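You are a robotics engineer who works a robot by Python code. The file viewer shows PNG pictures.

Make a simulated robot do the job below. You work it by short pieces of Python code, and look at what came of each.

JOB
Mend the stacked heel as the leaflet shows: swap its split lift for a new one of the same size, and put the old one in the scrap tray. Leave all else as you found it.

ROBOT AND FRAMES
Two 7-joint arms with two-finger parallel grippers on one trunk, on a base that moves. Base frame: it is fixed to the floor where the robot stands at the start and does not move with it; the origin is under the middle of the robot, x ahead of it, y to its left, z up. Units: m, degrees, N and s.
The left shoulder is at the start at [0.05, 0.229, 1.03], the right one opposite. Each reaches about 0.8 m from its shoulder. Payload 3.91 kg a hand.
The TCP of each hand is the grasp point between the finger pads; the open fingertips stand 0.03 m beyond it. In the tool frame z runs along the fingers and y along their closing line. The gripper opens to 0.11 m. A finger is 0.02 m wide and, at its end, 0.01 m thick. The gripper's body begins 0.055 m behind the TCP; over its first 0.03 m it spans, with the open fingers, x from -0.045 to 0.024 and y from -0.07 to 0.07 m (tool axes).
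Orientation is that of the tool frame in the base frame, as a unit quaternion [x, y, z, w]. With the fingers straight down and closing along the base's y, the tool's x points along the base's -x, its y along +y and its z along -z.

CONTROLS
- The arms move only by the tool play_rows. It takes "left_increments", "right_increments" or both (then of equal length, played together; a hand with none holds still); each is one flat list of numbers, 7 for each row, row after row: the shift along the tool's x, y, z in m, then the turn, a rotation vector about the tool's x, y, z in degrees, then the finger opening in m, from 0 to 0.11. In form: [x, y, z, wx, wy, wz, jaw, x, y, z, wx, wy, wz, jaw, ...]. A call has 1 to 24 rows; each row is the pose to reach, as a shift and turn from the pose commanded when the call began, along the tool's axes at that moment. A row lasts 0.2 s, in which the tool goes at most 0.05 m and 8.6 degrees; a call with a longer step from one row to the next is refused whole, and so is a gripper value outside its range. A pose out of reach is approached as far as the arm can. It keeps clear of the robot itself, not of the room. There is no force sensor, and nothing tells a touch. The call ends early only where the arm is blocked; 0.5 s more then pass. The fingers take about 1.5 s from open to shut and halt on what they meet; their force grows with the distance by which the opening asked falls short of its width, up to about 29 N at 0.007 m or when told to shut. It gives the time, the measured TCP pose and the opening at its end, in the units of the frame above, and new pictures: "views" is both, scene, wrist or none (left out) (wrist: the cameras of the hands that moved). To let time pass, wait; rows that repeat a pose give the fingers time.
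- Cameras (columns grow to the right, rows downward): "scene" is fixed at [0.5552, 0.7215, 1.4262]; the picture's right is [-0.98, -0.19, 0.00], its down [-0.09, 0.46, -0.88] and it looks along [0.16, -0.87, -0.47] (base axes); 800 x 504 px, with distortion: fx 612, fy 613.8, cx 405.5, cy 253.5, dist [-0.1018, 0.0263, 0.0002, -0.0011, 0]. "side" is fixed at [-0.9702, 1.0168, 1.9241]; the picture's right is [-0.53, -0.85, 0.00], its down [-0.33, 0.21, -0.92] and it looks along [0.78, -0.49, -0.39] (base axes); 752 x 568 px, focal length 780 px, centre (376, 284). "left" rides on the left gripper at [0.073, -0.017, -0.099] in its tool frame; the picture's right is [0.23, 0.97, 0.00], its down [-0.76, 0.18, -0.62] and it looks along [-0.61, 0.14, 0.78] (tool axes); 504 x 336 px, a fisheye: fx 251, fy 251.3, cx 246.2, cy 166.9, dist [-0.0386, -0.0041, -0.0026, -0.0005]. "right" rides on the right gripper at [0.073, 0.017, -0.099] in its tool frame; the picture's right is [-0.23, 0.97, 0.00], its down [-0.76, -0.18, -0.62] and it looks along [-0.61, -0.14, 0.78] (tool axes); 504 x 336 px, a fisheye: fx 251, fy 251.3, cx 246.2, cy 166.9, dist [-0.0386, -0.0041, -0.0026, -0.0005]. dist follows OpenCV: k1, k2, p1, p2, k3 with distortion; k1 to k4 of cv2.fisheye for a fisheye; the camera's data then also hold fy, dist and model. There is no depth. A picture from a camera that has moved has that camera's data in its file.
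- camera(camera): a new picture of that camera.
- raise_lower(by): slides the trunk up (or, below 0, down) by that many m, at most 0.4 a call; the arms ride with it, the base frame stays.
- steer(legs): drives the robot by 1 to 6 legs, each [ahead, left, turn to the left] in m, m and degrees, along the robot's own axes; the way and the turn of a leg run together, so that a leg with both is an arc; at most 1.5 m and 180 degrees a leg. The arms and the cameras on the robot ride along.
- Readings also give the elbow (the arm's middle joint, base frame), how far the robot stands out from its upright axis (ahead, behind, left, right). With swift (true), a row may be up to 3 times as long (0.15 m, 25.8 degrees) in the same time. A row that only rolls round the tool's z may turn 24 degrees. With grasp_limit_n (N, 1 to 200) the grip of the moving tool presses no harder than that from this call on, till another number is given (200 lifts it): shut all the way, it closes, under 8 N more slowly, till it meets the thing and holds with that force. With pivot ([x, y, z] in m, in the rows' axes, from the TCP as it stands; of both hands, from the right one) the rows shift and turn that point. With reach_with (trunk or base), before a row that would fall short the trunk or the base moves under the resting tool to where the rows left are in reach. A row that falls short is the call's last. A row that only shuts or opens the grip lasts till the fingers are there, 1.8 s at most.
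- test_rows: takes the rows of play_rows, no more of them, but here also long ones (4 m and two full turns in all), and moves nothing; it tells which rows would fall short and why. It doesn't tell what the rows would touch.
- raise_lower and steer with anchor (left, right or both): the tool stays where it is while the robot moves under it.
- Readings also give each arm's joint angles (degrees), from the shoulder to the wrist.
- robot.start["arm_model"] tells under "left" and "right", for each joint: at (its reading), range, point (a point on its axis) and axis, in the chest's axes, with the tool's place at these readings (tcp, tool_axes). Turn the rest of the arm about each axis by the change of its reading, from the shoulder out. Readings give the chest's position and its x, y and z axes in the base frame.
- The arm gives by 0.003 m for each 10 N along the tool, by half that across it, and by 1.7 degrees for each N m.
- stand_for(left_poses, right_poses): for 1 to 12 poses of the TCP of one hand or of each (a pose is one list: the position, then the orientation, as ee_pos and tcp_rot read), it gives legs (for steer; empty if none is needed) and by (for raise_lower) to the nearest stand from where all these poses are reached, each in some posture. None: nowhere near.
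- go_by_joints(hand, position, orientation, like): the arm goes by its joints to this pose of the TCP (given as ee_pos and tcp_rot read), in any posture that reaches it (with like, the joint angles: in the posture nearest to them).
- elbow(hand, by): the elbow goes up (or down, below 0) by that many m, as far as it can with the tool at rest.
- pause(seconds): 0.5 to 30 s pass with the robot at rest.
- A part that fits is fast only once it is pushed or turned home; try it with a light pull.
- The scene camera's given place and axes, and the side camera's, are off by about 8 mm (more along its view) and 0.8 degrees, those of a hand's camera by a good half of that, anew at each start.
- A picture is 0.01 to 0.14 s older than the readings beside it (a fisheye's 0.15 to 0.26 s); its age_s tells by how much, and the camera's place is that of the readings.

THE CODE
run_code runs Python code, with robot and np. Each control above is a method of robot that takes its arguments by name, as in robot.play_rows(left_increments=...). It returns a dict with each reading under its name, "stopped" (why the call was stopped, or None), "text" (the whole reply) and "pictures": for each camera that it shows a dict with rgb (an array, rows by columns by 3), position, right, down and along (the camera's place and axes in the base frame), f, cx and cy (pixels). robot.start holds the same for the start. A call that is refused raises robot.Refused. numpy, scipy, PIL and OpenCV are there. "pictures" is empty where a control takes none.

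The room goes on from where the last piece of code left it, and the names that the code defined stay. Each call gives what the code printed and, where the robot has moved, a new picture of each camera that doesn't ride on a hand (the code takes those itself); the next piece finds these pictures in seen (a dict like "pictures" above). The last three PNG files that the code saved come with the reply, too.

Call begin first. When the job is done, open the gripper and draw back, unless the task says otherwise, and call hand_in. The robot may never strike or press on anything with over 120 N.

Request:
begin()

```text
The code runs in /workdir/runs/start0.
time_s: 0.0
left_ee_pos: [0.406, 0.2578, 1.1909]
left_tcp_rot: [0.0, 1.0, 0.0, -0.001]
left_opening: 0.1102
left_joint angles: [-21.1, 146.0, 48.3, 77.8, 139.6, -108.1, 30.8]
left_elbow: [0.1604, 0.3912, 1.2731]
right_ee_pos: [0.3283, -0.1274, 1.2272]
right_tcp_rot: [0.001, 1.0, 0.001, -0.001]
right_opening: 0.1101
right_joint angles: [150.2, 27.9, -99.0, 81.9, -37.8, 115.2, -117.8]
right_elbow: [0.1963, -0.3544, 1.2765]
trunk travel left (down, up): [-0.25, 0.253]
robot x, y, heading: [0.0006, -0.0033, 0.3]
stands out: [0.452, 0.295, 0.464, 0.423]
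chest position: [0.0001, -0.0004, 1.0295]
chest axes: [[1.0, 0.0, 0.0], [0.0, 1.0, 0.0], [0.0, 0.0, 1.0]]
at 0 s; pictures: scene, side
```

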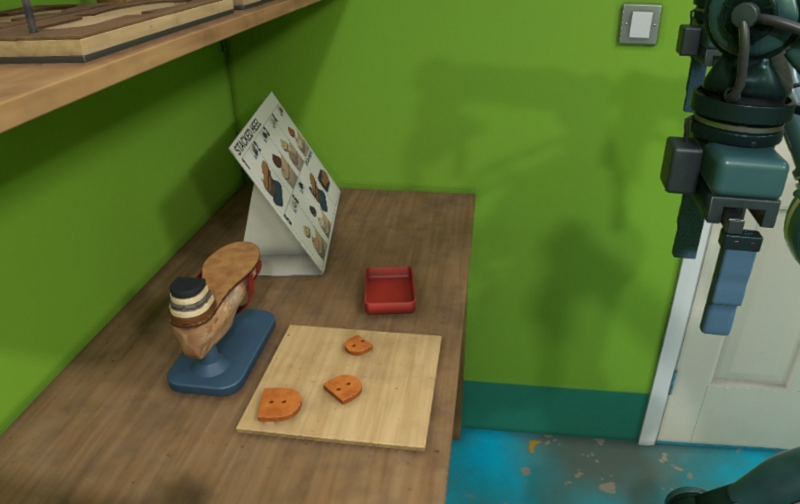

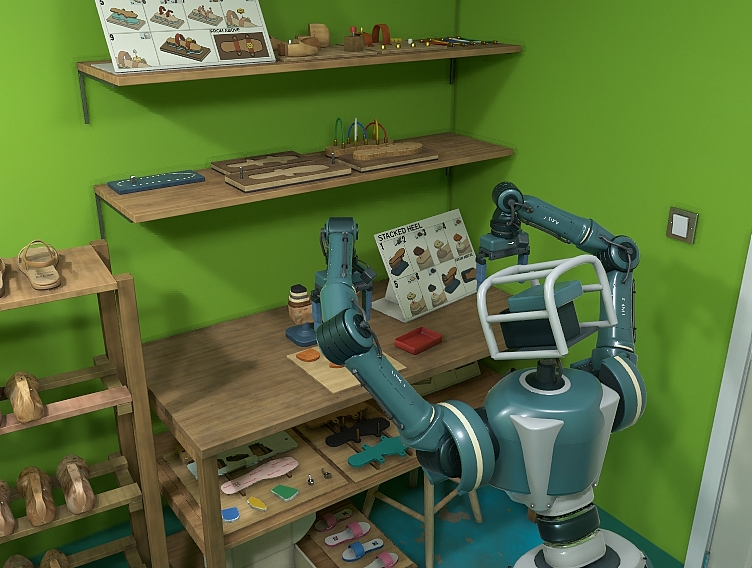

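```python
from PIL import Image
import cv2
print(robot.start.keys())
for k,v in robot.start.items():
    if k not in ('pictures','text'): print(k, v)
for k,p in robot.start['pictures'].items():
    print(k,{a:b for a,b in p.items() if a!='rgb'})
def save(img,name,box=None,s=1):
    im=Image.fromarray(img)
    if box: im=im.crop(box)
    if s!=1: im=im.resize((int(im.width*s),int(im.height*s)),Image.LANCZOS)
    im.save(name)
P=robot.start['pictures']
save(P['scene']['rgb'],'a.png',(140,70,480,470),3)
save(P['side']['rgb'],'b.png',(270,190,500,400),5)
```

```text
dict_keys(['stopped', 'text', 'time_s', 'left_ee_pos', 'left_tcp_rot', 'left_opening', 'left_joint angles', 'left_elbow', 'right_ee_pos', 'right_tcp_rot', 'right_opening', 'right_joint angles', 'right_elbow', 'trunk travel left (down, up)', 'robot x, y, heading', 'stands out', 'chest position', 'chest axes', 'pictures', 'arm_model'])
stopped None
time_s 0.0
left_ee_pos [0.406, 0.2578, 1.1909]
left_tcp_rot [0.0, 1.0, 0.0, -0.001]
left_opening 0.1102
left_joint angles [-21.1, 146.0, 48.3, 77.8, 139.6, -108.1, 30.8]
left_elbow [0.1604, 0.3912, 1.2731]
right_ee_pos [0.3283, -0.1274, 1.2272]
right_tcp_rot [0.001, 1.0, 0.001, -0.001]
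right_opening 0.1101
right_joint angles [150.2, 27.9, -99.0, 81.9, -37.8, 115.2, -117.8]
right_elbow [0.1963, -0.3544, 1.2765]
trunk travel left (down, up) [-0.25, 0.253]
robot x, y, heading [0.0006, -0.0033, 0.3]
stands out [0.452, 0.295, 0.464, 0.423]
chest position [0.0001, -0.0004, 1.0295]
chest axes [[1.0, 0.0, 0.0], [0.0, 1.0, 0.0], [0.0, 0.0, 1.0]]
arm_model {'left': {'at': [-21.11, 145.96, 48.3, 77.8, 139.56, -108.06, 30.78], 'range': [[-66.0, 170.0], [-23.0, 147.0], [-147.0, 147.0], [2.0, 144.0], [-164.0, 164.0], [-115.0, 115.0], [-172.0, 172.0]], 'point': [[0.05, 0.1646, 0.0], [0.05, 0.229, 0.0], [0.0778, 0.2811, 0.0719], [0.1579, 0.3902, 0.2426], [0.2389, 0.357, 0.2869], [0.4056, 0.2578, 0.3502], [0.4056, 0.2578, 0.2952]], 'axis': [[0.0, -1.0, 0.0], [0.9329, 0.0, -0.3602], [-0.2985, -0.5598, -0.773], [0.5624, 0.5512, -0.6163], [-0.8168, 0.4863, -0.3103], [-0.5115, -0.8593, -0.0003], [-0.0004, -0.0001, 1.0]], 'slides': [False, False, False, False, False, False, False], 'tcp': [0.4056, 0.2579, 0.1602], 'tool_axes': [[-1.0, -0.0003, -0.0004], [-0.0003, 1.0, 0.0001], [0.0004, 0.0001, -1.0]]}, 'right': {'at': [150.2, 27.89, -99.04, 81.92, -37.79, 115.16, -117.82], 'range': [[-66.0, 170.0], [-23.0, 147.0], [-147.0, 147.0], [2.0, 144.0], [-164.0, 164.0], [-115.0, 115.0], [-172.0, 172.0]], 'point': [[0.05, -0.1646, 0.0], [0.05, -0.229, 0.0], [0.0909, -0.2725, 0.0713], [0.1935, -0.3565, 0.2442], [0.2419, -0.2916, 0.2995], [0.3284, -0.1287, 0.3867], [0.3284, -0.1286, 0.3317]], 'axis': [[0.0, -1.0, 0.0], [0.8678, 0.0, -0.497], [0.4392, -0.4678, 0.767], [-0.8205, 0.1389, 0.5546], [0.424, 0.7985, 0.4274], [-0.8834, 0.4687, 0.0007], [0.0005, 0.0025, -1.0]], 'slides': [False, False, False, False, False, False, False], 'tcp': [0.3284, -0.1282, 0.1967], 'tool_axes': [[-1.0, 0.0022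, -0.0005], [0.0022, 1.0, 0.0025], [0.0005, 0.0025, -1.0]]}}
scene {'position': array([0.5552, 0.7215, 1.4262]), 'right': array([-0.9824, -0.1866,  0.    ]), 'down': array([-0.0881,  0.464 , -0.8815]), 'along': array([ 0.1645, -0.866 , -0.4723]), 'f': 612.0, 'cx': 405.5, 'cy': 253.5, 'fy': 613.8, 'dist': array([-0.1018,  0.0263,  0.0002, -0.0011,  0.    ]), 'model': 'radial', 'age_s': 0.103}
right {'position': array([ 0.2548, -0.1111,  1.3243]), 'right': array([0.2299, 0.9732, 0.0026]), 'down': array([ 0.7612, -0.1815,  0.6225]), 'along': array([ 0.6064, -0.1411, -0.7826]), 'f': 251.0, 'cx': 246.2, 'cy': 166.9, 'fy': 251.3, 'dist': array([-0.0386, -0.0041, -0.0026, -0.0005]), 'model': 'fisheye', 'age_s': 0.182}
left {'position': array([0.3318, 0.2405, 1.2876]), 'right': array([-0.227 ,  0.9739, -0.001 ]), 'down': array([0.7617, 0.1781, 0.623 ]), 'along': array([ 0.6069,  0.1407, -0.7823]), 'f': 251.0, 'cx': 246.2, 'cy': 166.9, 'fy': 251.3, 'dist': array([-0.0386, -0.0041, -0.0026, -0.0005]), 'model': 'fisheye', 'age_s': 0.24}
side {'position': array([-0.9702,  1.0168,  1.9241]), 'right': array([-0.5278, -0.8494,  0.    ]), 'down': array([-0.3316,  0.2061, -0.9206]), 'along': array([ 0.782 , -0.4859, -0.3904]), 'f': 780.3, 'cx': 376.0, 'cy': 284.0, 'age_s': 0.116}
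at 0 s; pictures: a.png, b.png
```

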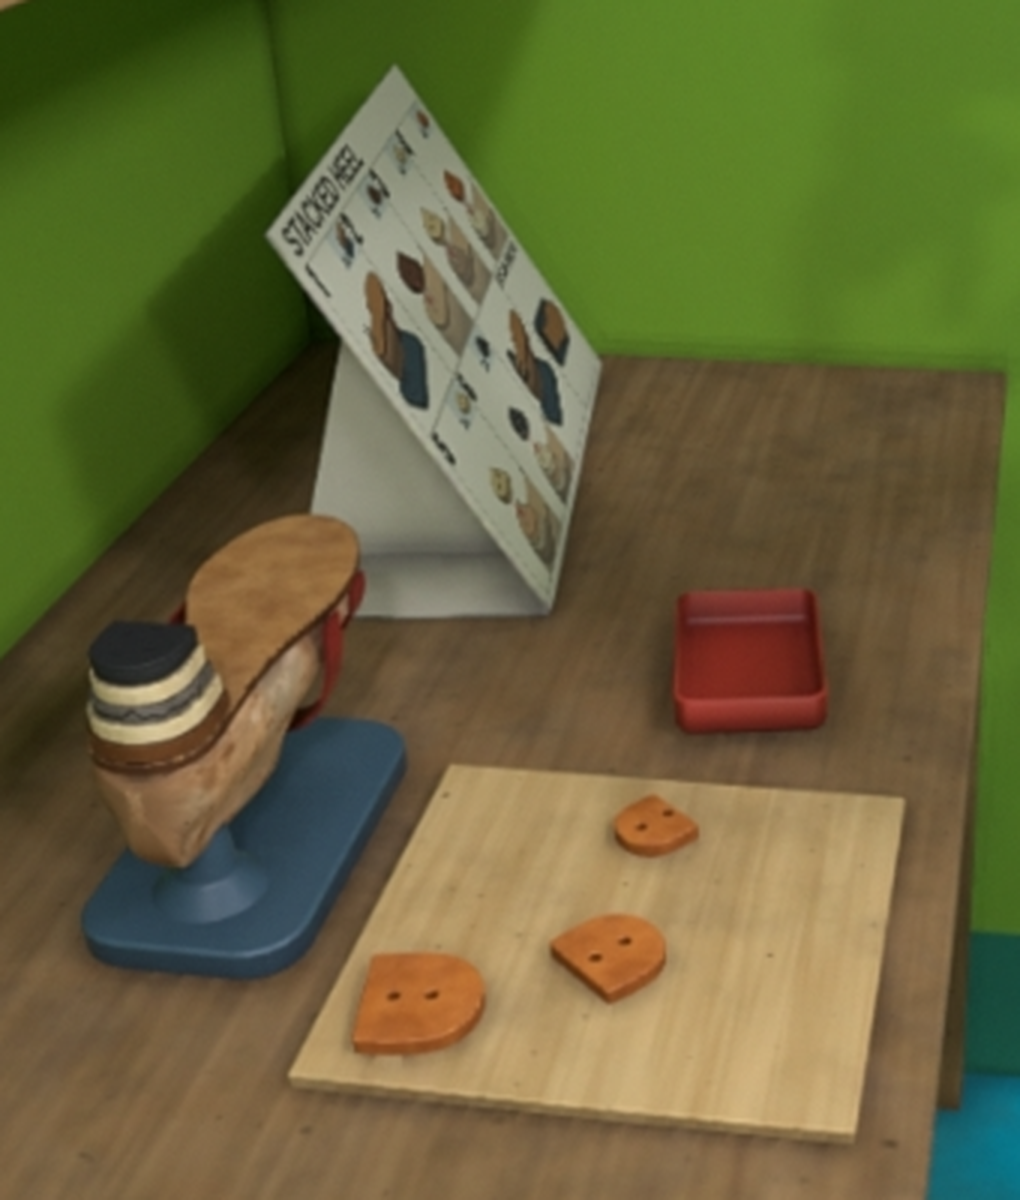

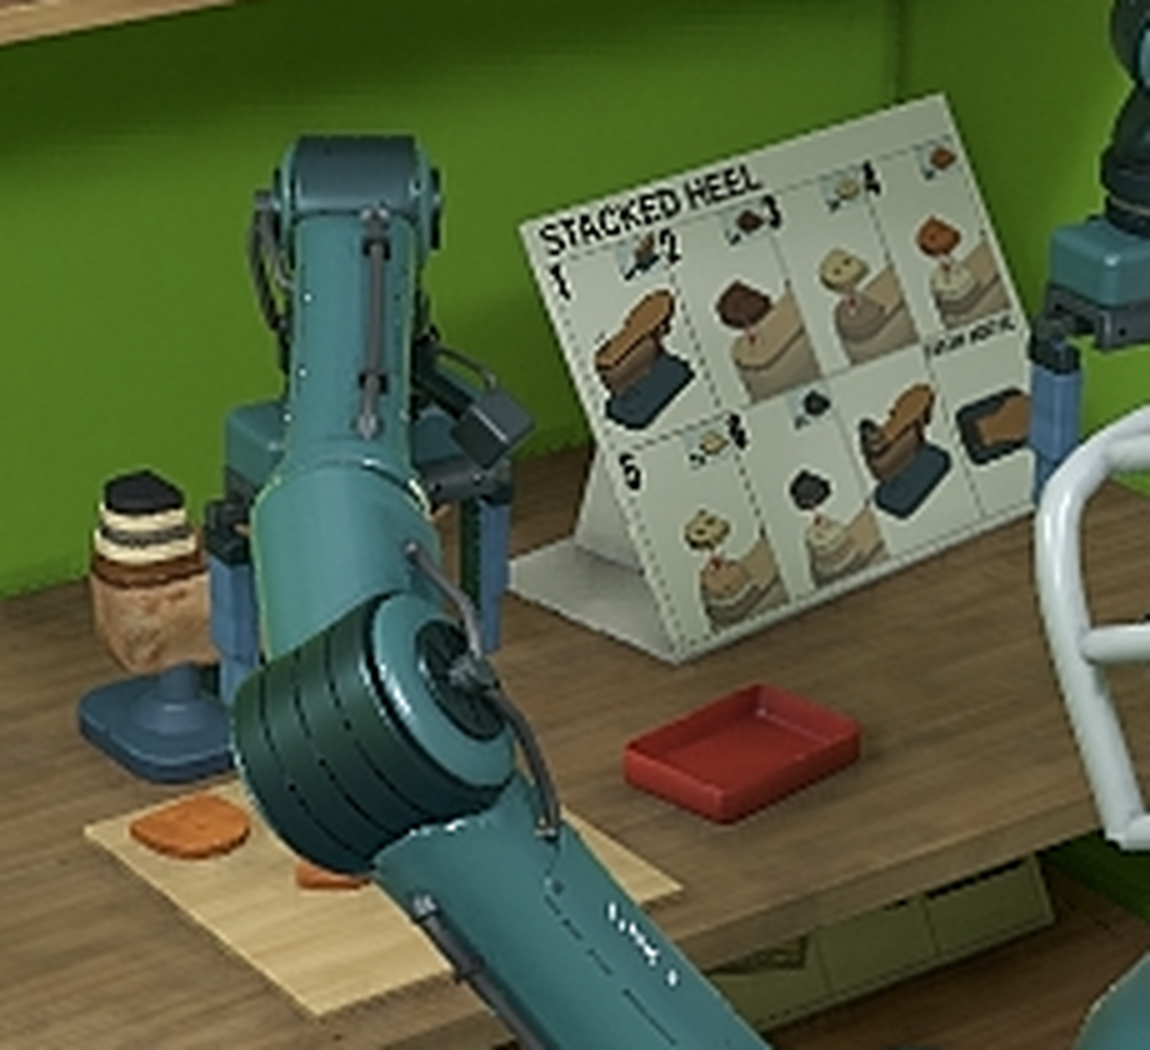

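```python
from scipy.spatial.transform import Rotation as Rot
def ray(p,u,v):
    K=np.array([[p['f'],0,p['cx']],[0,p.get('fy',p['f']),p['cy']],[0,0,1.]])
    pt=np.array([[[u,v]]],float)
    m=p.get('model')
    if m=='fisheye': n=cv2.fisheye.undistortPoints(pt,K,np.array(p['dist'],float))[0,0]
    elif m=='radial': n=cv2.undistortPoints(pt,K,np.array(p['dist'],float))[0,0]
    else: n=np.array([(u-p['cx'])/p['f'],(v-p['cy'])/p['f']])
    d=n[0]*np.array(p['right'])+n[1]*np.array(p['down'])+np.array(p['along'])
    return np.array(p['position']),d/np.linalg.norm(d)
def proj(p,X):
    X=np.atleast_2d(np.array(X,float))
    K=np.array([[p['f'],0,p['cx']],[0,p.get('fy',p['f']),p['cy']],[0,0,1.]])
    R=np.array([p['right'],p['down'],p['along']])
    c=(X-p['position'])@R.T
    m=p.get('model')
    if m=='fisheye': uv=cv2.fisheye.projectPoints(c[None],np.zeros(3),np.zeros(3),K,np.array(p['dist'],float))[0][0]
    elif m=='radial': uv=cv2.projectPoints(c,np.zeros(3),np.zeros(3),K,np.array(p['dist'],float))[0][:,0]
    else: uv=c[:,:2]/c[:,2:]*p['f']+[p['cx'],p['cy']]
    return uv
def tri(obs):
    A=np.zeros((3,3));b=np.zeros(3);rs=[]
    for p,u,v in obs:
        o,d=ray(p,u,v);M=np.eye(3)-np.outer(d,d);A+=M;b+=M@o;rs.append((o,M))
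    X=np.linalg.solve(A,b)
    return X,[float(np.linalg.norm(M@(X-o))) for o,M in rs]
def onz(p,u,v,z):
    o,d=ray(p,u,v);return o+d*(z-o[2])/d[2]
np.set_printoptions(precision=4,suppress=True)
sc,sd=P['scene'],P['side']
def A_(u,v):return (sc,140+u/3,70+v/3)
def B_(u,v):return (sd,270+u/5,190+v/5)
print('top piece',tri([A_(143,645),B_(143,490)]))
print('board corner far-left',tri([A_(290,1078),B_(85,830)]))
print('board corner near-left',tri([A_(856,1133),B_(318,1015)]))
print('board corner near-right',tri([A_(905,798),B_(683,887)]))
print('leaflet top-left',tri([A_(267,237),B_(520,222)]))
print('leaflet top-right',tri([A_(396,65),B_(941,94)]))
print('leaflet bottom-left',tri([A_(551,612),B_(678,660)]))
print('tray',tri([A_(750,650),B_(742,738)]))
print('big lift',tri([A_(415,995),B_(190,822)]))
save(P['left']['rgb'],'a.png',None,2)
save(P['right']['rgb'],'b.png',None,2)
```

```text
top piece (array([0.9819, 0.078 , 0.9969]), [0.000903740142713642, 0.0009037401427139207])
board corner far-left (array([0.8926, 0.1679, 0.8327]), [0.0005150645902536314, 0.0005150645902536783])
board corner near-left (array([0.637 , 0.1525, 0.833 ]), [0.00030997741177987513, 0.00030997741177970047])
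board corner near-right (array([ 0.6495, -0.093 ,  0.8341]), [0.0008435644320266946, 0.000843564432026896])
leaflet top-left (array([ 1.055 , -0.2339,  1.0856]), [0.002862703313441851, 0.002862703313441921])
leaflet top-right (array([ 1.1336, -0.6345,  1.0872]), [9.048641160635584e-06, 9.048641160453726e-06])
leaflet bottom-left (array([ 0.9035, -0.2595,  0.8303]), [0.0003765606949200022, 0.00037656069492016635])
tray (array([ 0.761 , -0.2101,  0.8481]), [0.001026438563148495, 0.0010264385631484829])
big lift (array([0.8499, 0.1193, 0.8451]), [0.0009705862345113462, 0.0009705862345115649])
at 0 s; pictures: a.png, b.png
```

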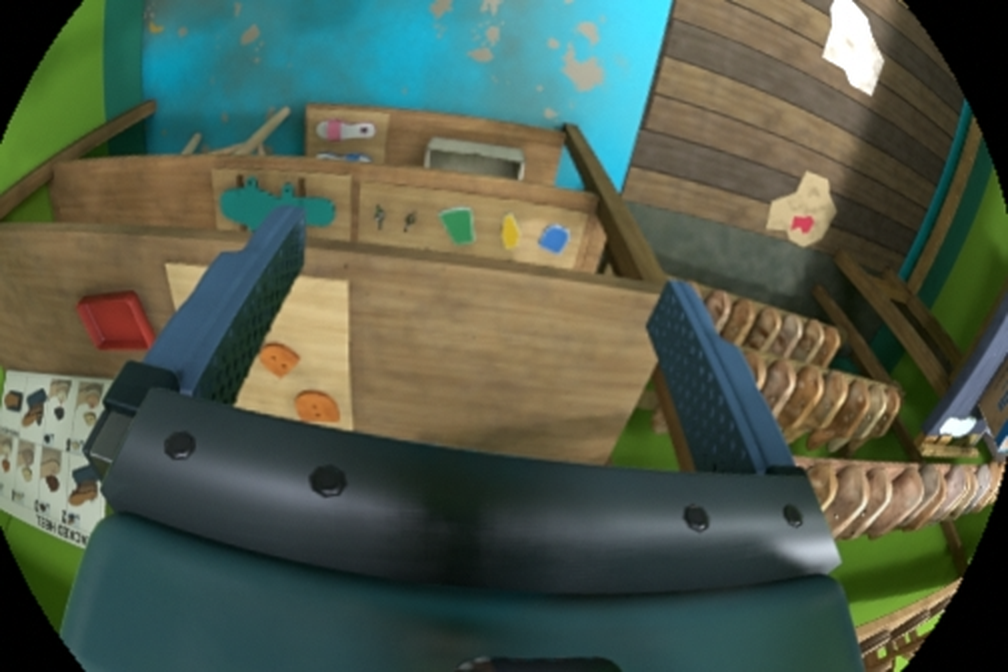

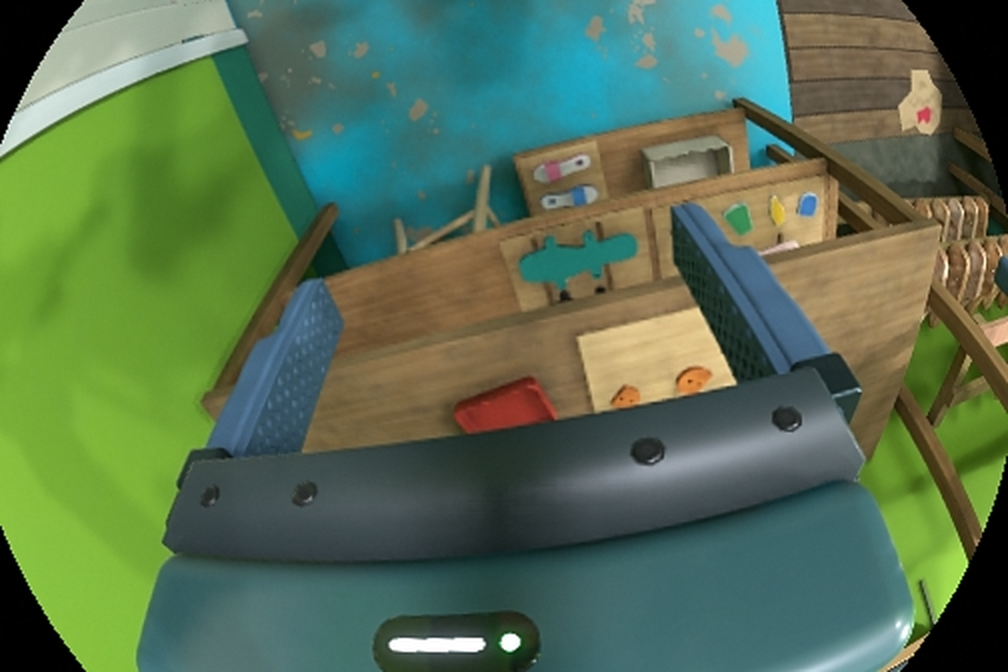

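```python
save(sc['rgb'],'a.png',(0,0,400,250),3)
save(sd['rgb'],'b.png',(70,80,540,300),2.5)
def plane_hit(p1,uv1,uv2,p2,uv):
    o,d1=ray(p1,*uv1);_,d2=ray(p1,*uv2);n=np.cross(d1,d2)
    o2,d=ray(p2,*uv);return o2+d*((o-o2)@n)/(d@n)
for uv in [(135,222),(300,192),(514,154)]:
    print('shelf lower front edge',plane_hit(sc,(0,132),(310,3),sd,uv))
for uv in [(446,500),(466,300),(476,196)]:
    print('table edge',onz(sc,*uv,0.828))
print(onz(sd,200,448,.828),onz(sd,480,348,.828),onz(sd,143,345,.828))
```

```text
shelf lower front edge [0.6397 0.6192 1.3983]
shelf lower front edge [0.7477 0.1752 1.3691]
shelf lower front edge [ 1.1407 -0.8857  1.2515]
table edge [0.5999 0.2262 0.828 ]
table edge [ 0.6223 -0.2207  0.828 ]
table edge [ 0.6463 -0.7085  0.828 ]
[0.5905 0.5456 0.828 ] [ 0.6401 -0.3529  0.828 ] [1.1958 0.5044 0.828 ]
at 0 s; pictures: a.png, b.png
```

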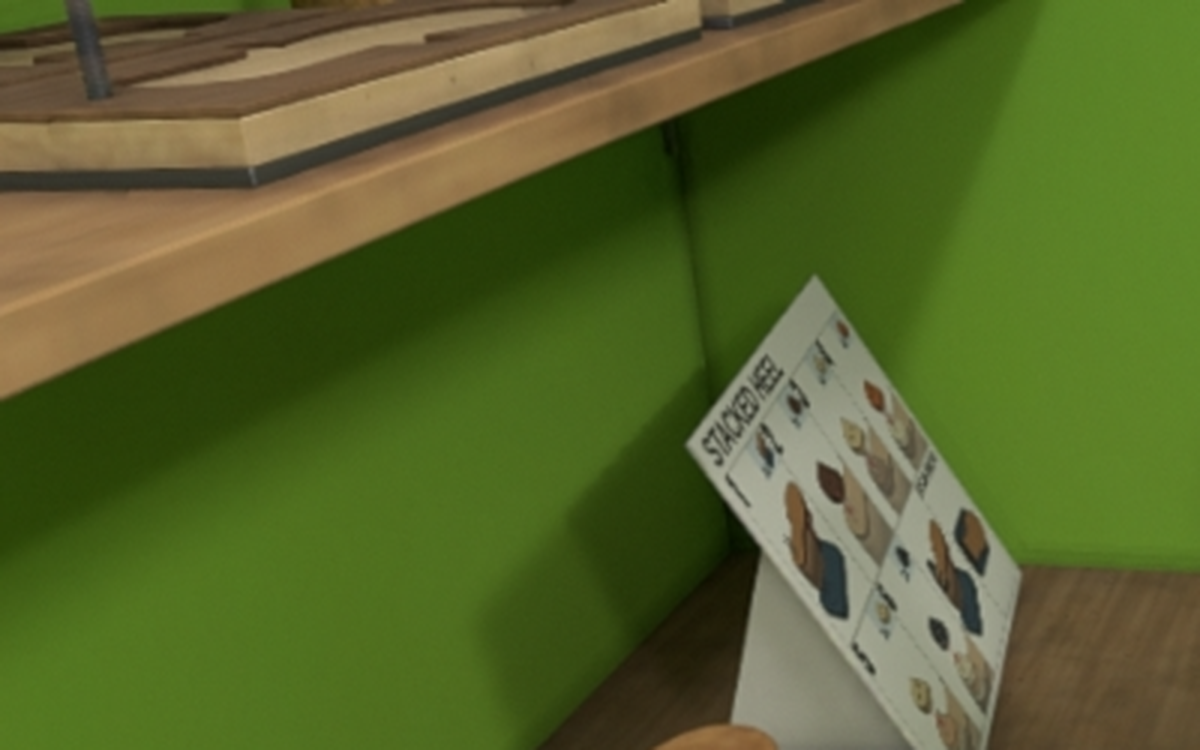

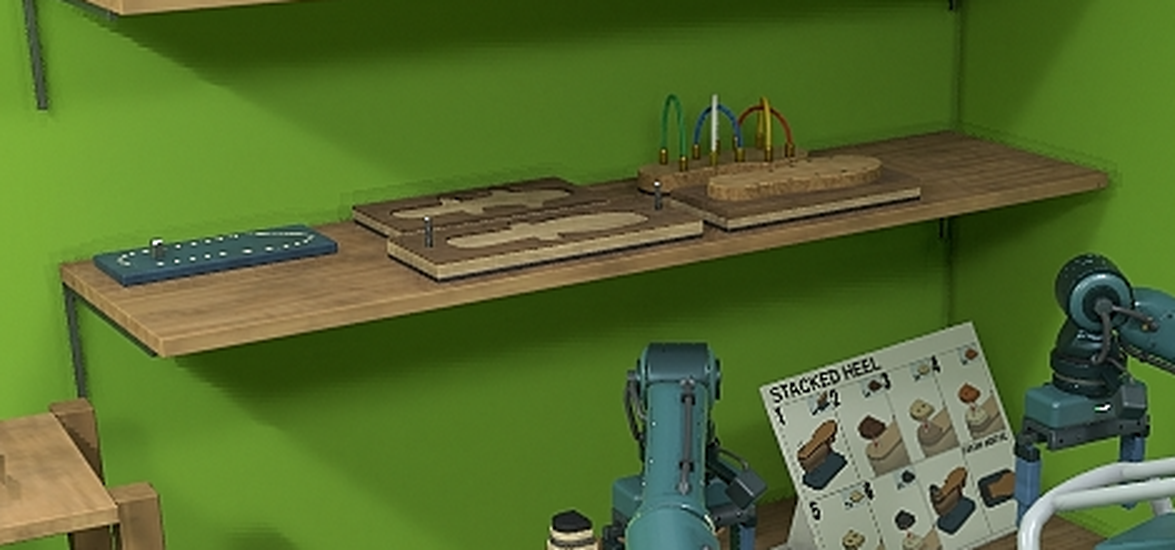

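```python
def A_(u,v):return (sc,u/3,v/3)
def B_(u,v):return (sd,70+u/2.5,80+v/2.5)
print(tri([A_(245,120),B_(436,266)]))
print(tri([A_(254,185),B_(437,281)]))
print(tri([A_(100,98),B_(429,247)]))
print(tri([A_(700,38),B_(703,238)]))
for z in (1.29,1.30,1.31):
    print(z,onz(sc,0,132,z),onz(sc,200,43,z),onz(sc,310,3,z),onz(sd,135,222,z),onz(sd,514,154,z))
```

```text
(array([0.9288, 0.2497, 1.3498]), [0.0014401903096858475, 0.001440190309685426])
(array([0.9314, 0.2486, 1.3317]), [0.0020905076541582863, 0.0020905076541585235])
(array([0.995 , 0.2297, 1.3527]), [0.0010433925471187919, 0.0010433925471190586])
(array([ 0.9469, -0.0894,  1.3299]), [0.0002521274363640696, 0.00025212743636365457])
1.29 [0.9614 0.3297 1.29  ] [ 1.0001 -0.0845  1.29  ] [ 1.0161 -0.6068  1.29  ] [0.9713 0.5372 1.29  ] [ 1.0199 -0.7768  1.29  ]
1.3 [0.9315 0.3585 1.3   ] [ 0.9675 -0.0253  1.3   ] [ 0.9823 -0.5092  1.3   ] [0.9407 0.5448 1.3   ] [ 0.9885 -0.7485  1.3   ]
1.31 [0.9017 0.3873 1.31  ] [0.9348 0.0339 1.31  ] [ 0.9484 -0.4117  1.31  ] [0.91   0.5524 1.31  ] [ 0.9571 -0.7203  1.31  ]
at 0 s; pictures: none, as the robot has not moved
```

```python
import time
last=robot.start
def upd(r):
    global last
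    last=r
    if r.get('stopped'): print('STOPPED',r['stopped'])
    return r
def pose(h,r=None):
    r=r or last
    return np.array(r[h+'_ee_pos'],float),Rot.from_quat(r[h+'_tcp_rot'])
def status():
    for k in ['time_s','left_ee_pos','left_tcp_rot','left_opening','left_joint angles','left_elbow','right_ee_pos','right_tcp_rot','right_opening','right_joint angles','right_elbow','robot x, y, heading','stands out','chest position']:
        print(k,last.get(k))
r=upd(robot.steer(legs=[[0.2,0,0]]))
print(r['text'])
```

```text
time_s: 1.9
left_ee_pos: [0.6033, 0.2576, 1.1903]
left_tcp_rot: [0.0, 1.0, 0.0, -0.001]
left_opening: 0.1102
left_joint angles: [-21.1, 146.0, 48.3, 77.8, 139.6, -108.1, 30.8]
left_elbow: [0.3586, 0.3895, 1.27]
right_ee_pos: [0.5259, -0.1291, 1.2272]
right_tcp_rot: [0.001, 1.0, 0.001, -0.001]
right_opening: 0.1101
right_joint angles: [150.2, 27.9, -99.0, 81.9, -37.8, 115.2, -117.8]
right_elbow: [0.3911, -0.3577, 1.2731]
trunk travel left (down, up): [-0.25, 0.253]
robot x, y, heading: [0.1994, -0.0002, 0.1]
stands out: [0.452, 0.295, 0.464, 0.423]
chest position: [0.1977, 0.0011, 1.0301]
chest axes: [[1.0, 0.0, -0.0002], [0.0, 1.0, 0.0], [0.0002, 0.0, 1.0]]
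at 2 s; pictures: scene, side
```

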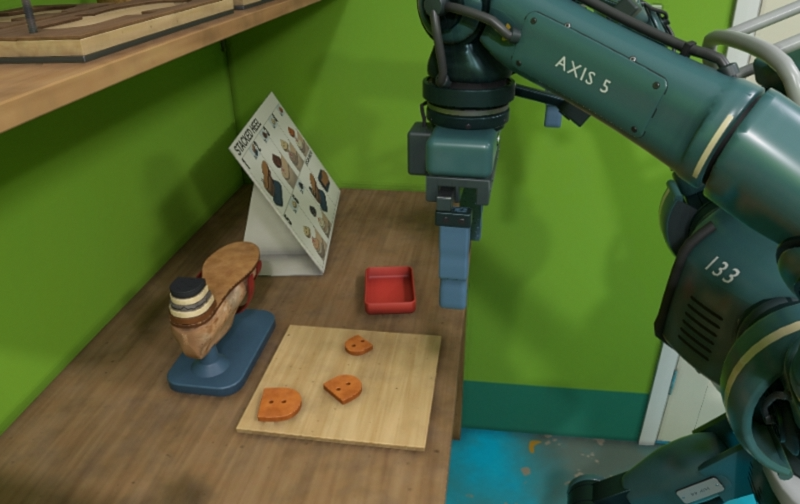

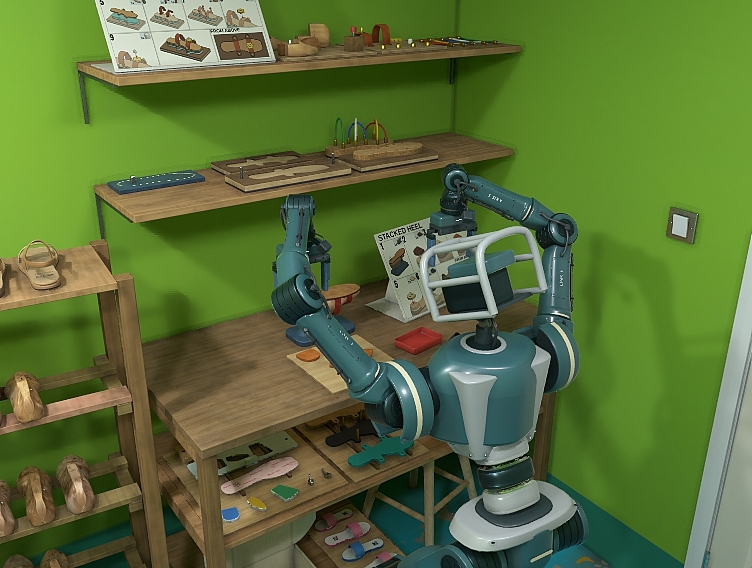

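```python
def ony(p,u,v,y):
    o,d=ray(p,u,v);return o+d*(y-o[1])/d[1]
for y in (0.1,0,-0.1,-0.2): print(y,ony(seen['scene'],568,490,y),ony(seen['side'],415,550,y))
save(seen['side']['rgb'],'a.png',(300,380,640,568),3)
def Rtool(pitch,yaw=0,roll=0):
    # pitch: lean of the fingers from straight down toward ahead; yaw about base z; roll about the fingers
    R0=Rot.from_quat([0,1,0,0])
    return Rot.from_euler('z',yaw,degrees=True)*Rot.from_euler('y',-pitch,degrees=True)*R0*Rot.from_euler('z',roll,degrees=True)
print(Rtool(45).as_matrix())
def rows_for(h,wps,jaw,step=0.03,astep=6.0,start=None):
    p0,R0=start or pose(h)
    rows=[];pa,Ra=p0,R0
    for pb,Rb in wps:
        pb=np.array(pb,float)
        dr=(Ra.inv()*Rb).as_rotvec()
        n=max(1,int(np.ceil(max(np.linalg.norm(pb-pa)/step,np.degrees(np.linalg.norm(dr))/astep))))
        for i in range(1,n+1):
            t=i/n;p=pa+(pb-pa)*t;R=Ra*Rot.from_rotvec(dr*t)
            rows.append(list(R0.inv().apply(p-p0))+list(np.degrees((R0.inv()*R).as_rotvec()))+[jaw])
        pa,Ra=pb,Rb
    return rows
def test(h,wps,jaw=0.11):
    rows=rows_for(h,wps,jaw,step=0.08,astep=15)
    r=robot.test_rows(**{h+'_increments':[float(x) for row in rows for x in row]})
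    print(r['text']);return r
t=test('right',[([0.82,-0.40,1.06],Rtool(35,-10))])
t=test('left',[([0.85,0.1,1.08],Rtool(45,0))])
```

```text
0.1 [0.4389 0.1    0.732 ] [0.3158 0.1    0.5147]
0 [0.4202 0.     0.6203] [0.4561 0.     0.361 ]
-0.1 [ 0.4015 -0.1     0.5086] [ 0.5964 -0.1     0.2072]
-0.2 [ 0.3828 -0.2     0.397 ] [ 0.7366 -0.2     0.0535]
[[-0.7071  0.      0.7071]
 [ 0.      1.      0.    ]
 [-0.7071  0.     -0.7071]]
every row is in reach
left hand would fall short: row 2, 3, 4 (row 2: joint 2 at its end (1 is at the shoulder); short by 0.004 m and 1.0 degrees; another posture of the arm reaches the last pose; with reach_with the robot looks for a place from which the rows are in reach)
at 2 s; pictures: scene, side, a.png
```

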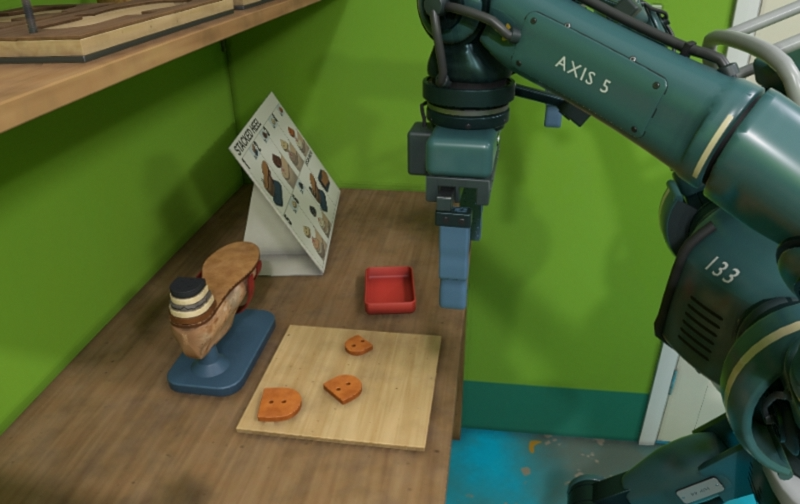

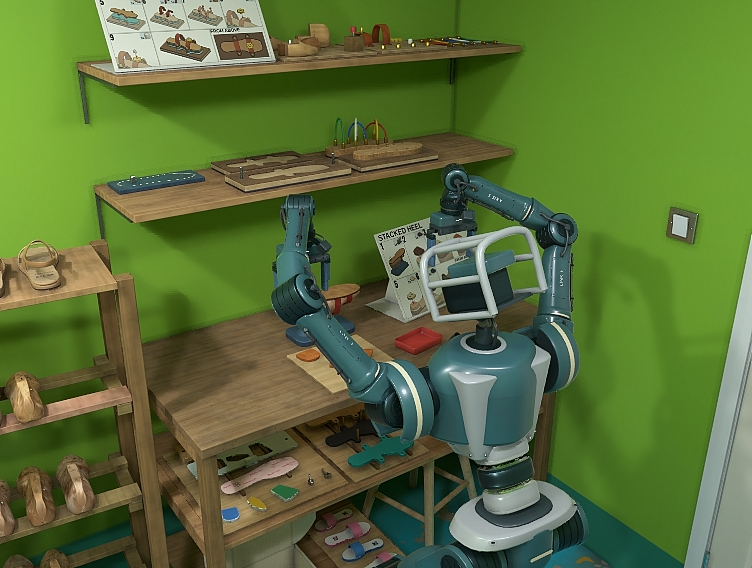

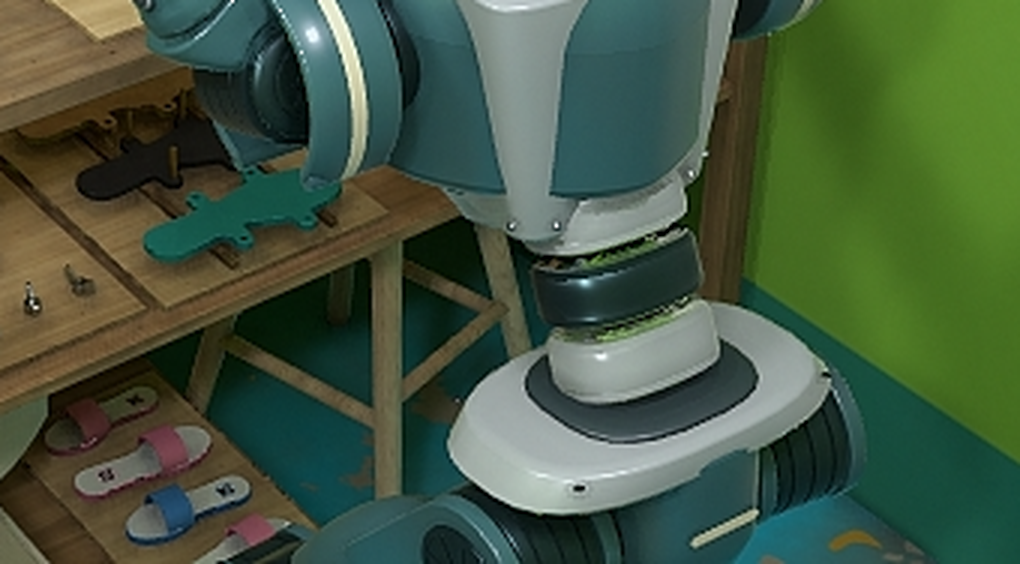

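```python
cmd={}
jawc={'left':0.11,'right':0.11}
def move(h,wps,jaw=None,step=0.03,astep=6.0,hold=0,views=None,**kw):
    if jaw is None: jaw=jawc[h]
    jawc[h]=jaw
    if isinstance(wps,tuple): wps=[wps]
    p0,R0=cmd.get(h) or pose(h)
    rows=rows_for(h,wps,jaw,step,astep,start=(p0,R0))
    rows+= [rows[-1]]*hold
    # absolute poses
    ab=[(p0+R0.apply(r[:3]),R0*Rot.from_rotvec(np.radians(r[3:6]))) for r in rows]
    while ab:
        ch,ab=ab[:24],ab[24:]
        flat=[]
        for p,R in ch: flat+=list(R0.inv().apply(p-p0))+list(np.degrees((R0.inv()*R).as_rotvec()))+[jaw]
        a={h+'_increments':[float(x) for x in flat]};a.update(kw)
        if views and not ab: a['views']=views
        r=upd(robot.play_rows(**a))
        p0,R0=ch[-1];cmd[h]=(p0,R0)
        pm,Rm=pose(h)
        e=pm-p0;ea=np.degrees((Rm*R0.inv()).as_rotvec())
        if r.get('stopped') or np.linalg.norm(e)>0.01:
            print(r['text']);cmd.pop(h);break
    print(h,'at',pm,'err mm',np.round(e*1000,1),'deg',np.round(ea,2),'open',r[h+'_opening'],'q',r[h+'_joint angles'])
    return r
def cam(c):
    r=robot.camera(camera=c);return r['pictures'][c]
t=test('right',[([0.86,-0.42,1.05],Rtool(37,5))])
if 'every row' in t['text']:
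    move('right',([0.86,-0.42,1.05],Rtool(37,5)))
    p=cam('right');Image.fromarray(p['rgb']).rotate(180).resize((1512,1008),Image.LANCZOS).save('a.png')
```

```text
right hand would fall short: row 6 (row 6: joint 7 at its end (1 is at the shoulder); short by 0.034 m and 3.0 degrees; another posture of the arm reaches the last pose; with reach_with the robot looks for a place from which the rows are in reach)
at 2 s; pictures: scene, side
```

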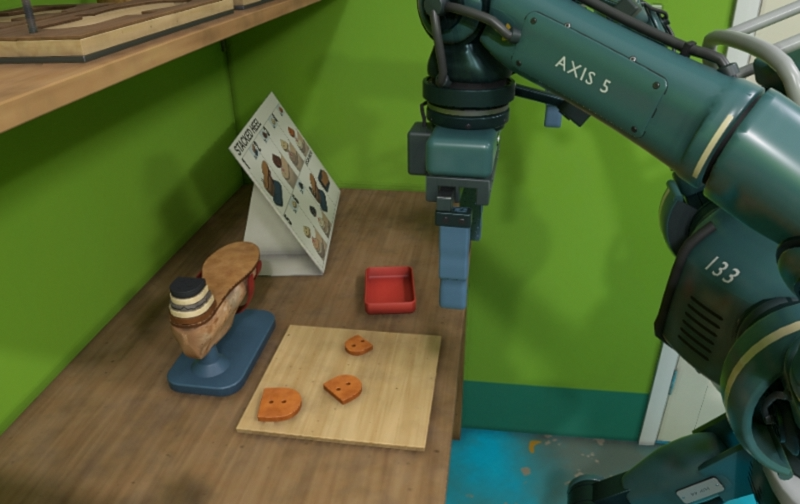

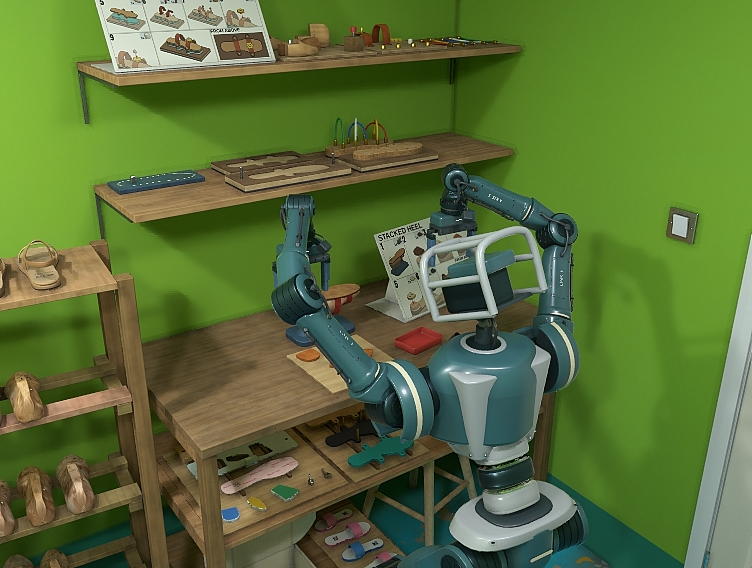

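```python
from scipy.optimize import least_squares
AM=robot.start['arm_model']
def fk(h,q,chest=None,full=False):
    m=AM[h];chest=np.array(last['chest position']) if chest is None else np.array(chest)
    R=np.eye(3);t=np.zeros(3);pts=[]
    for i in range(7):
        a=np.array(m['axis'][i]);a=a/np.linalg.norm(a);p=np.array(m['point'][i])
        pts.append(R@p+t+chest)
        Ri=Rot.from_rotvec(a*np.radians(q[i]-m['at'][i])).as_matrix()
        t=t+R@(p-Ri@p);R=R@Ri
    P_=R@np.array(m['tcp'])+t+chest
    Rt=Rot.from_matrix(R@np.array(m['tool_axes']).T)
    return (P_,Rt,pts) if full else (P_,Rt)
def ik(h,p,R,q0,chest=None,w=0.002):
    rg=np.array(AM[h]['range']);mid=rg.mean(1);hw=(rg[:,1]-rg[:,0])/2
    def f(q):
        P_,Rt=fk(h,q,chest)
        return np.r_[(P_-p)*10,(Rt*R.inv()).as_rotvec(),w*((q-mid)/hw)**3*10]
    s=least_squares(f,np.clip(q0,rg[:,0]+1,rg[:,1]-1),bounds=(rg[:,0],rg[:,1]),max_nfev=60)
    return s.x,np.linalg.norm(s.fun[:3])/10,np.degrees(np.linalg.norm(s.fun[3:6]))
for h in ('left','right'):
    P_,Rt=fk(h,last[h+'_joint angles']);print(P_,Rt.as_quat())
    print(fk(h,[0,0,0,0,0,0,0])[0],fk(h,[0,0,0,90,0,0,0])[0],fk(h,[0,0,0,90,0,0,0])[1].as_matrix())
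for h,p in (('right',[0.72,-0.3,1.15]),('left',[0.72,0.25,1.15])):
    for q0 in ([40,30,0,80,0,0,0],[90,40,-60,80,0,40,0],[90,40,60,80,0,-40,0]):
        q,e,ea=ik(h,np.array(p),Rtool(60,0,180),np.array(q0,float));print(h,np.round(q),e,ea,fk(h,q,full=True)[2][3])
```

```text
[0.6031 0.2588 1.1904] [-0.0001  1.      0.0003 -0.0002]
[0.2475 0.2302 0.23  ] [0.7578 0.2302 0.7   ] [[-0.0001  0.0001  1.    ]
 [-0.0001  1.     -0.0001]
 [-1.     -0.0001 -0.0001]]
[ 0.526  -0.1272  1.227 ] [0.0012 1.     0.0013 0.0003]
[ 0.2477 -0.2279  0.2301] [ 0.7577 -0.2279  0.7001] [[ 0.0002  0.0001  1.    ]
 [-0.      1.     -0.0001]
 [-1.     -0.      0.0002]]
right [ 115.   64.  -78.  110. -111.   77.   47.] 2.8027984057425274e-06 0.007844973867642725 [ 0.3838 -0.4986  1.0985]
right [ 115.   64.  -78.  110. -111.   77.   47.] 2.774451580950512e-06 0.007846075409930944 [ 0.3838 -0.4986  1.0985]
right [  80.  -20.   31.  110.  -30. -115.  141.] 2.9952474277075533e-05 0.03067906233123215 [ 0.5407 -0.1304  0.9969]
left [ 119.   57.  -83.  112. -113.   79.   55.] 3.2144305563532025e-06 0.008549424253060304 [0.4072 0.4806 1.1211]
left [ 119.   57.  -83.  112. -113.   79.   55.] 3.215247404577014e-06 0.008549386615108798 [0.4072 0.4806 1.1211]
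left [  75.  -23.   22.  112.  -30. -115.  149.] 0.00037597182583651333 0.5125055266681279 [0.5312 0.1157 0.9752]
at 2 s; pictures: none, as the robot has not moved
```

```python
def jpath(h,q1):
    q0=np.array(last[h+'_joint angles'])
    for t in np.linspace(0,1,6):
        P_,Rt,pts=fk(h,q0+(q1-q0)*t,full=True);print(round(t,1),P_,'wrist',pts[5],'elbow',pts[3])
def goj(h,p,R,q):
    r=upd(robot.go_by_joints(hand=h,position=[float(x) for x in p],orientation=[float(x) for x in R.as_quat()],like=[float(x) for x in q]))
    cmd.pop(h,None);print(h,r[h+'_ee_pos'],r[h+'_tcp_rot'],r[h+'_joint angles'],r[h+'_elbow']);return r
p=np.array([0.72,-0.3,1.15]);R=Rtool(60,0,180)
q,e,ea=ik('right',p,R,np.array([115,64,-78,110,-111,77,47.]))
jpath('right',q)
goj('right',p,R,q)
t=test('right',[([0.88,-0.45,1.01],Rtool(80,5,180))])
if 'every row' in t['text']:
    move('right',([0.88,-0.45,1.01],Rtool(80,5,180)))
    p=cam('right');save(p['rgb'],'a.png',None,3)
```

```text
0.0 [ 0.526  -0.1272  1.227 ] wrist [ 0.526  -0.1277  1.417 ] elbow [ 0.3912 -0.3554  1.2743]
0.2 [ 0.5803 -0.1531  1.1983] wrist [ 0.5467 -0.1656  1.3849] elbow [ 0.4078 -0.3901  1.2411]
0.4 [ 0.63   -0.183   1.1749] wrist [ 0.5602 -0.2027  1.3505] elbow [ 0.4156 -0.4223  1.2047]
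0.6 [ 0.6721 -0.218   1.1586] wrist [ 0.566  -0.2381  1.3149] elbow [ 0.4142 -0.4514  1.1672]
0.8 [ 0.7031 -0.2578  1.1502] wrist [ 0.5643 -0.2709  1.2793] elbow [ 0.4034 -0.477   1.1311]
1.0 [ 0.72 -0.3   1.15] wrist [ 0.5554 -0.2999  1.245 ] elbow [ 0.3838 -0.4986  1.0985]
right [0.7208, -0.2989, 1.1502] [0.865, 0.0, 0.501, 0.0] [135.6, 64.0, -102.9, 110.2, -105.9, 68.2, 50.1] [0.3592, -0.4976, 1.1348]
every row is in reach
right at [ 0.88   -0.4518  1.0104] err mm [ 0.  -1.8  0.4] deg [-0.24  0.31 -0.1 ] open 0.1101 q [106.1, 64.3, -111.1, 75.9, -122.9, 7.5, 41.6]
at 8 s; pictures: scene, side, a.png
```

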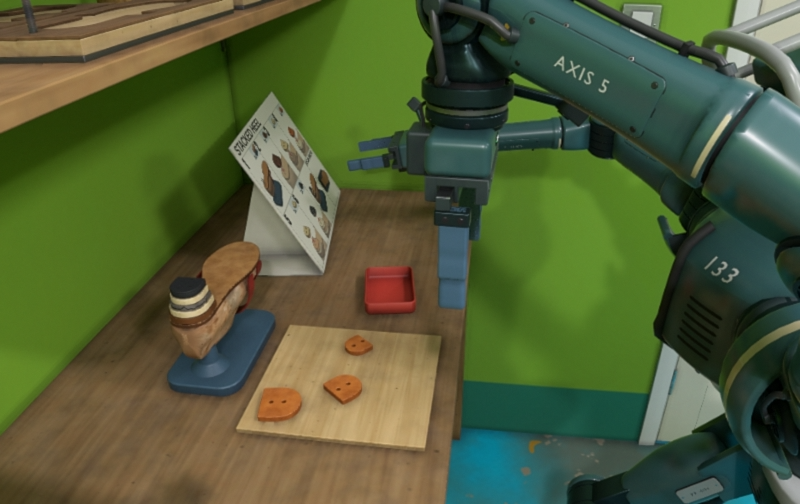

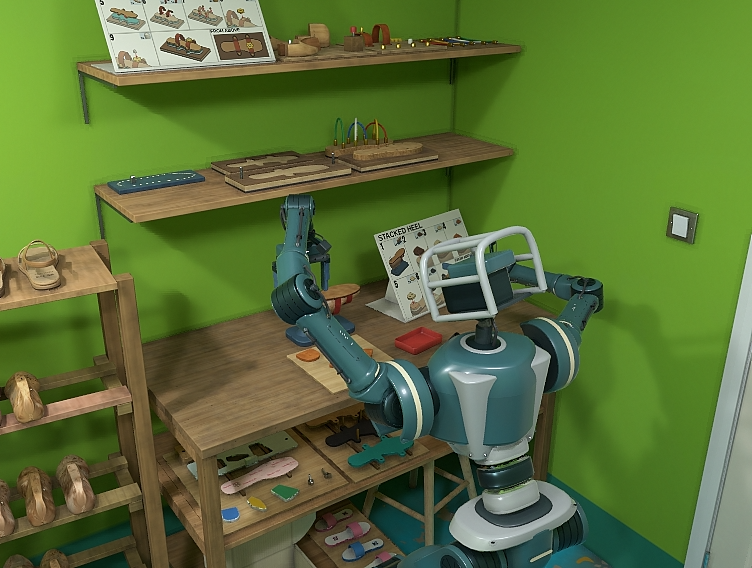

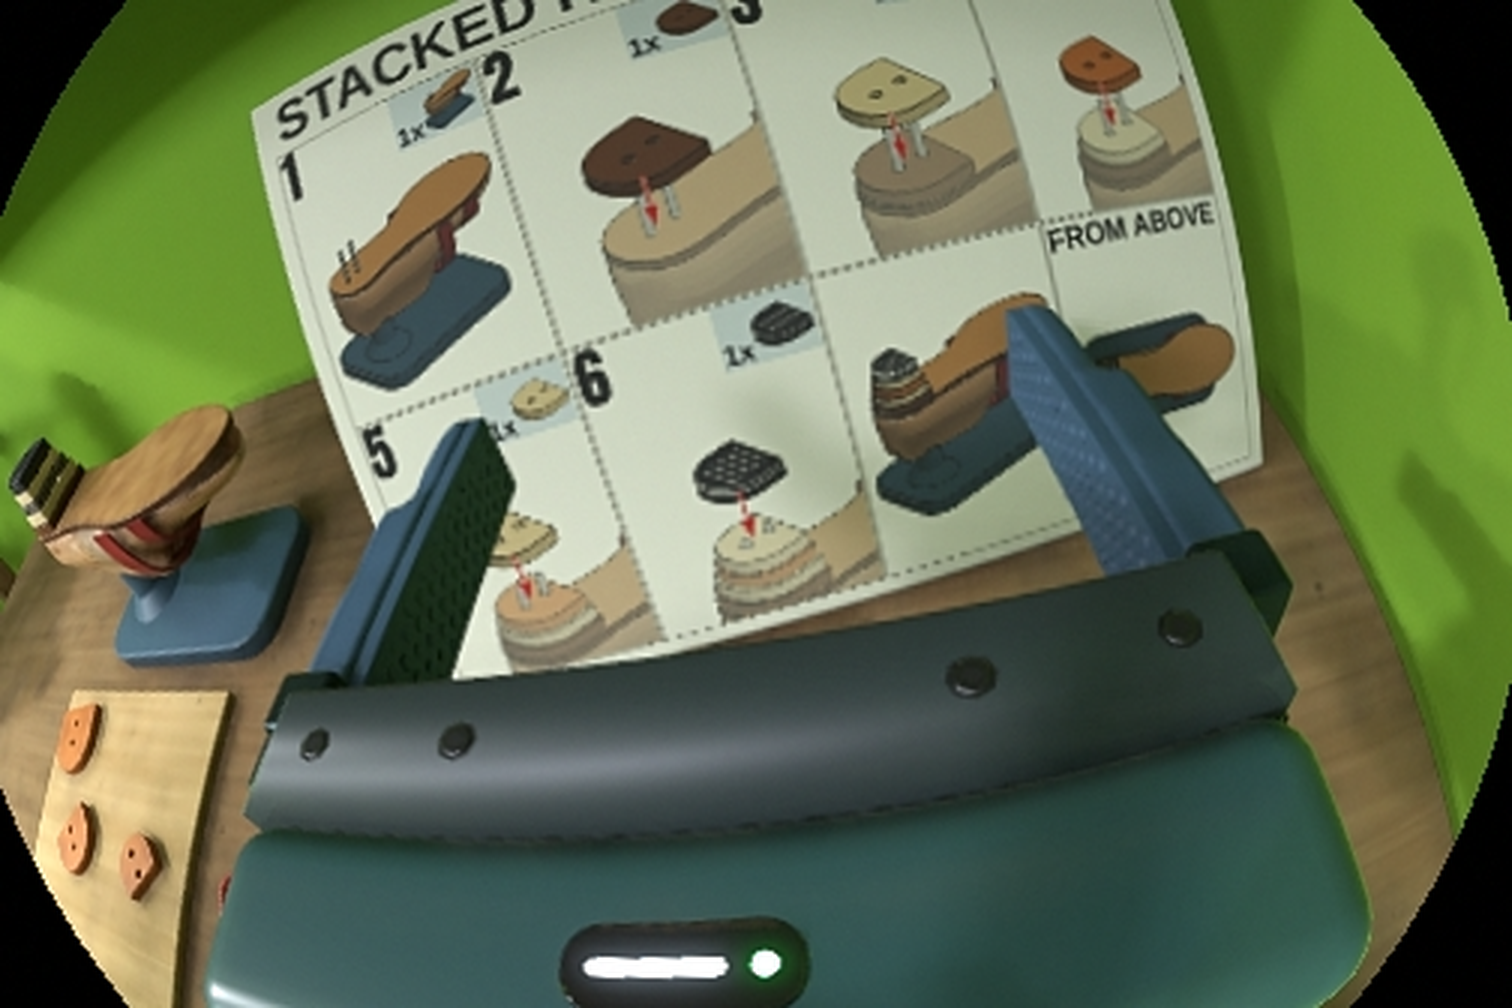

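```python
wp=([0.89,-0.53,1.04],Rtool(86,0,180))
t=test('right',[wp])
if 'every row' in t['text']:
    move('right',wp)
    p=cam('right');save(p['rgb'],'a.png',(60,0,460,240),4)
```

```text
every row is in reach
right at [ 0.8885 -0.5295  1.0383] err mm [-1.5  0.5 -1.7] deg [0.   0.13 0.  ] open 0.1101 q [115.4, 60.6, -128.7, 62.2, -114.1, -5.7, 42.1]
at 9 s; pictures: scene, side, a.png
```

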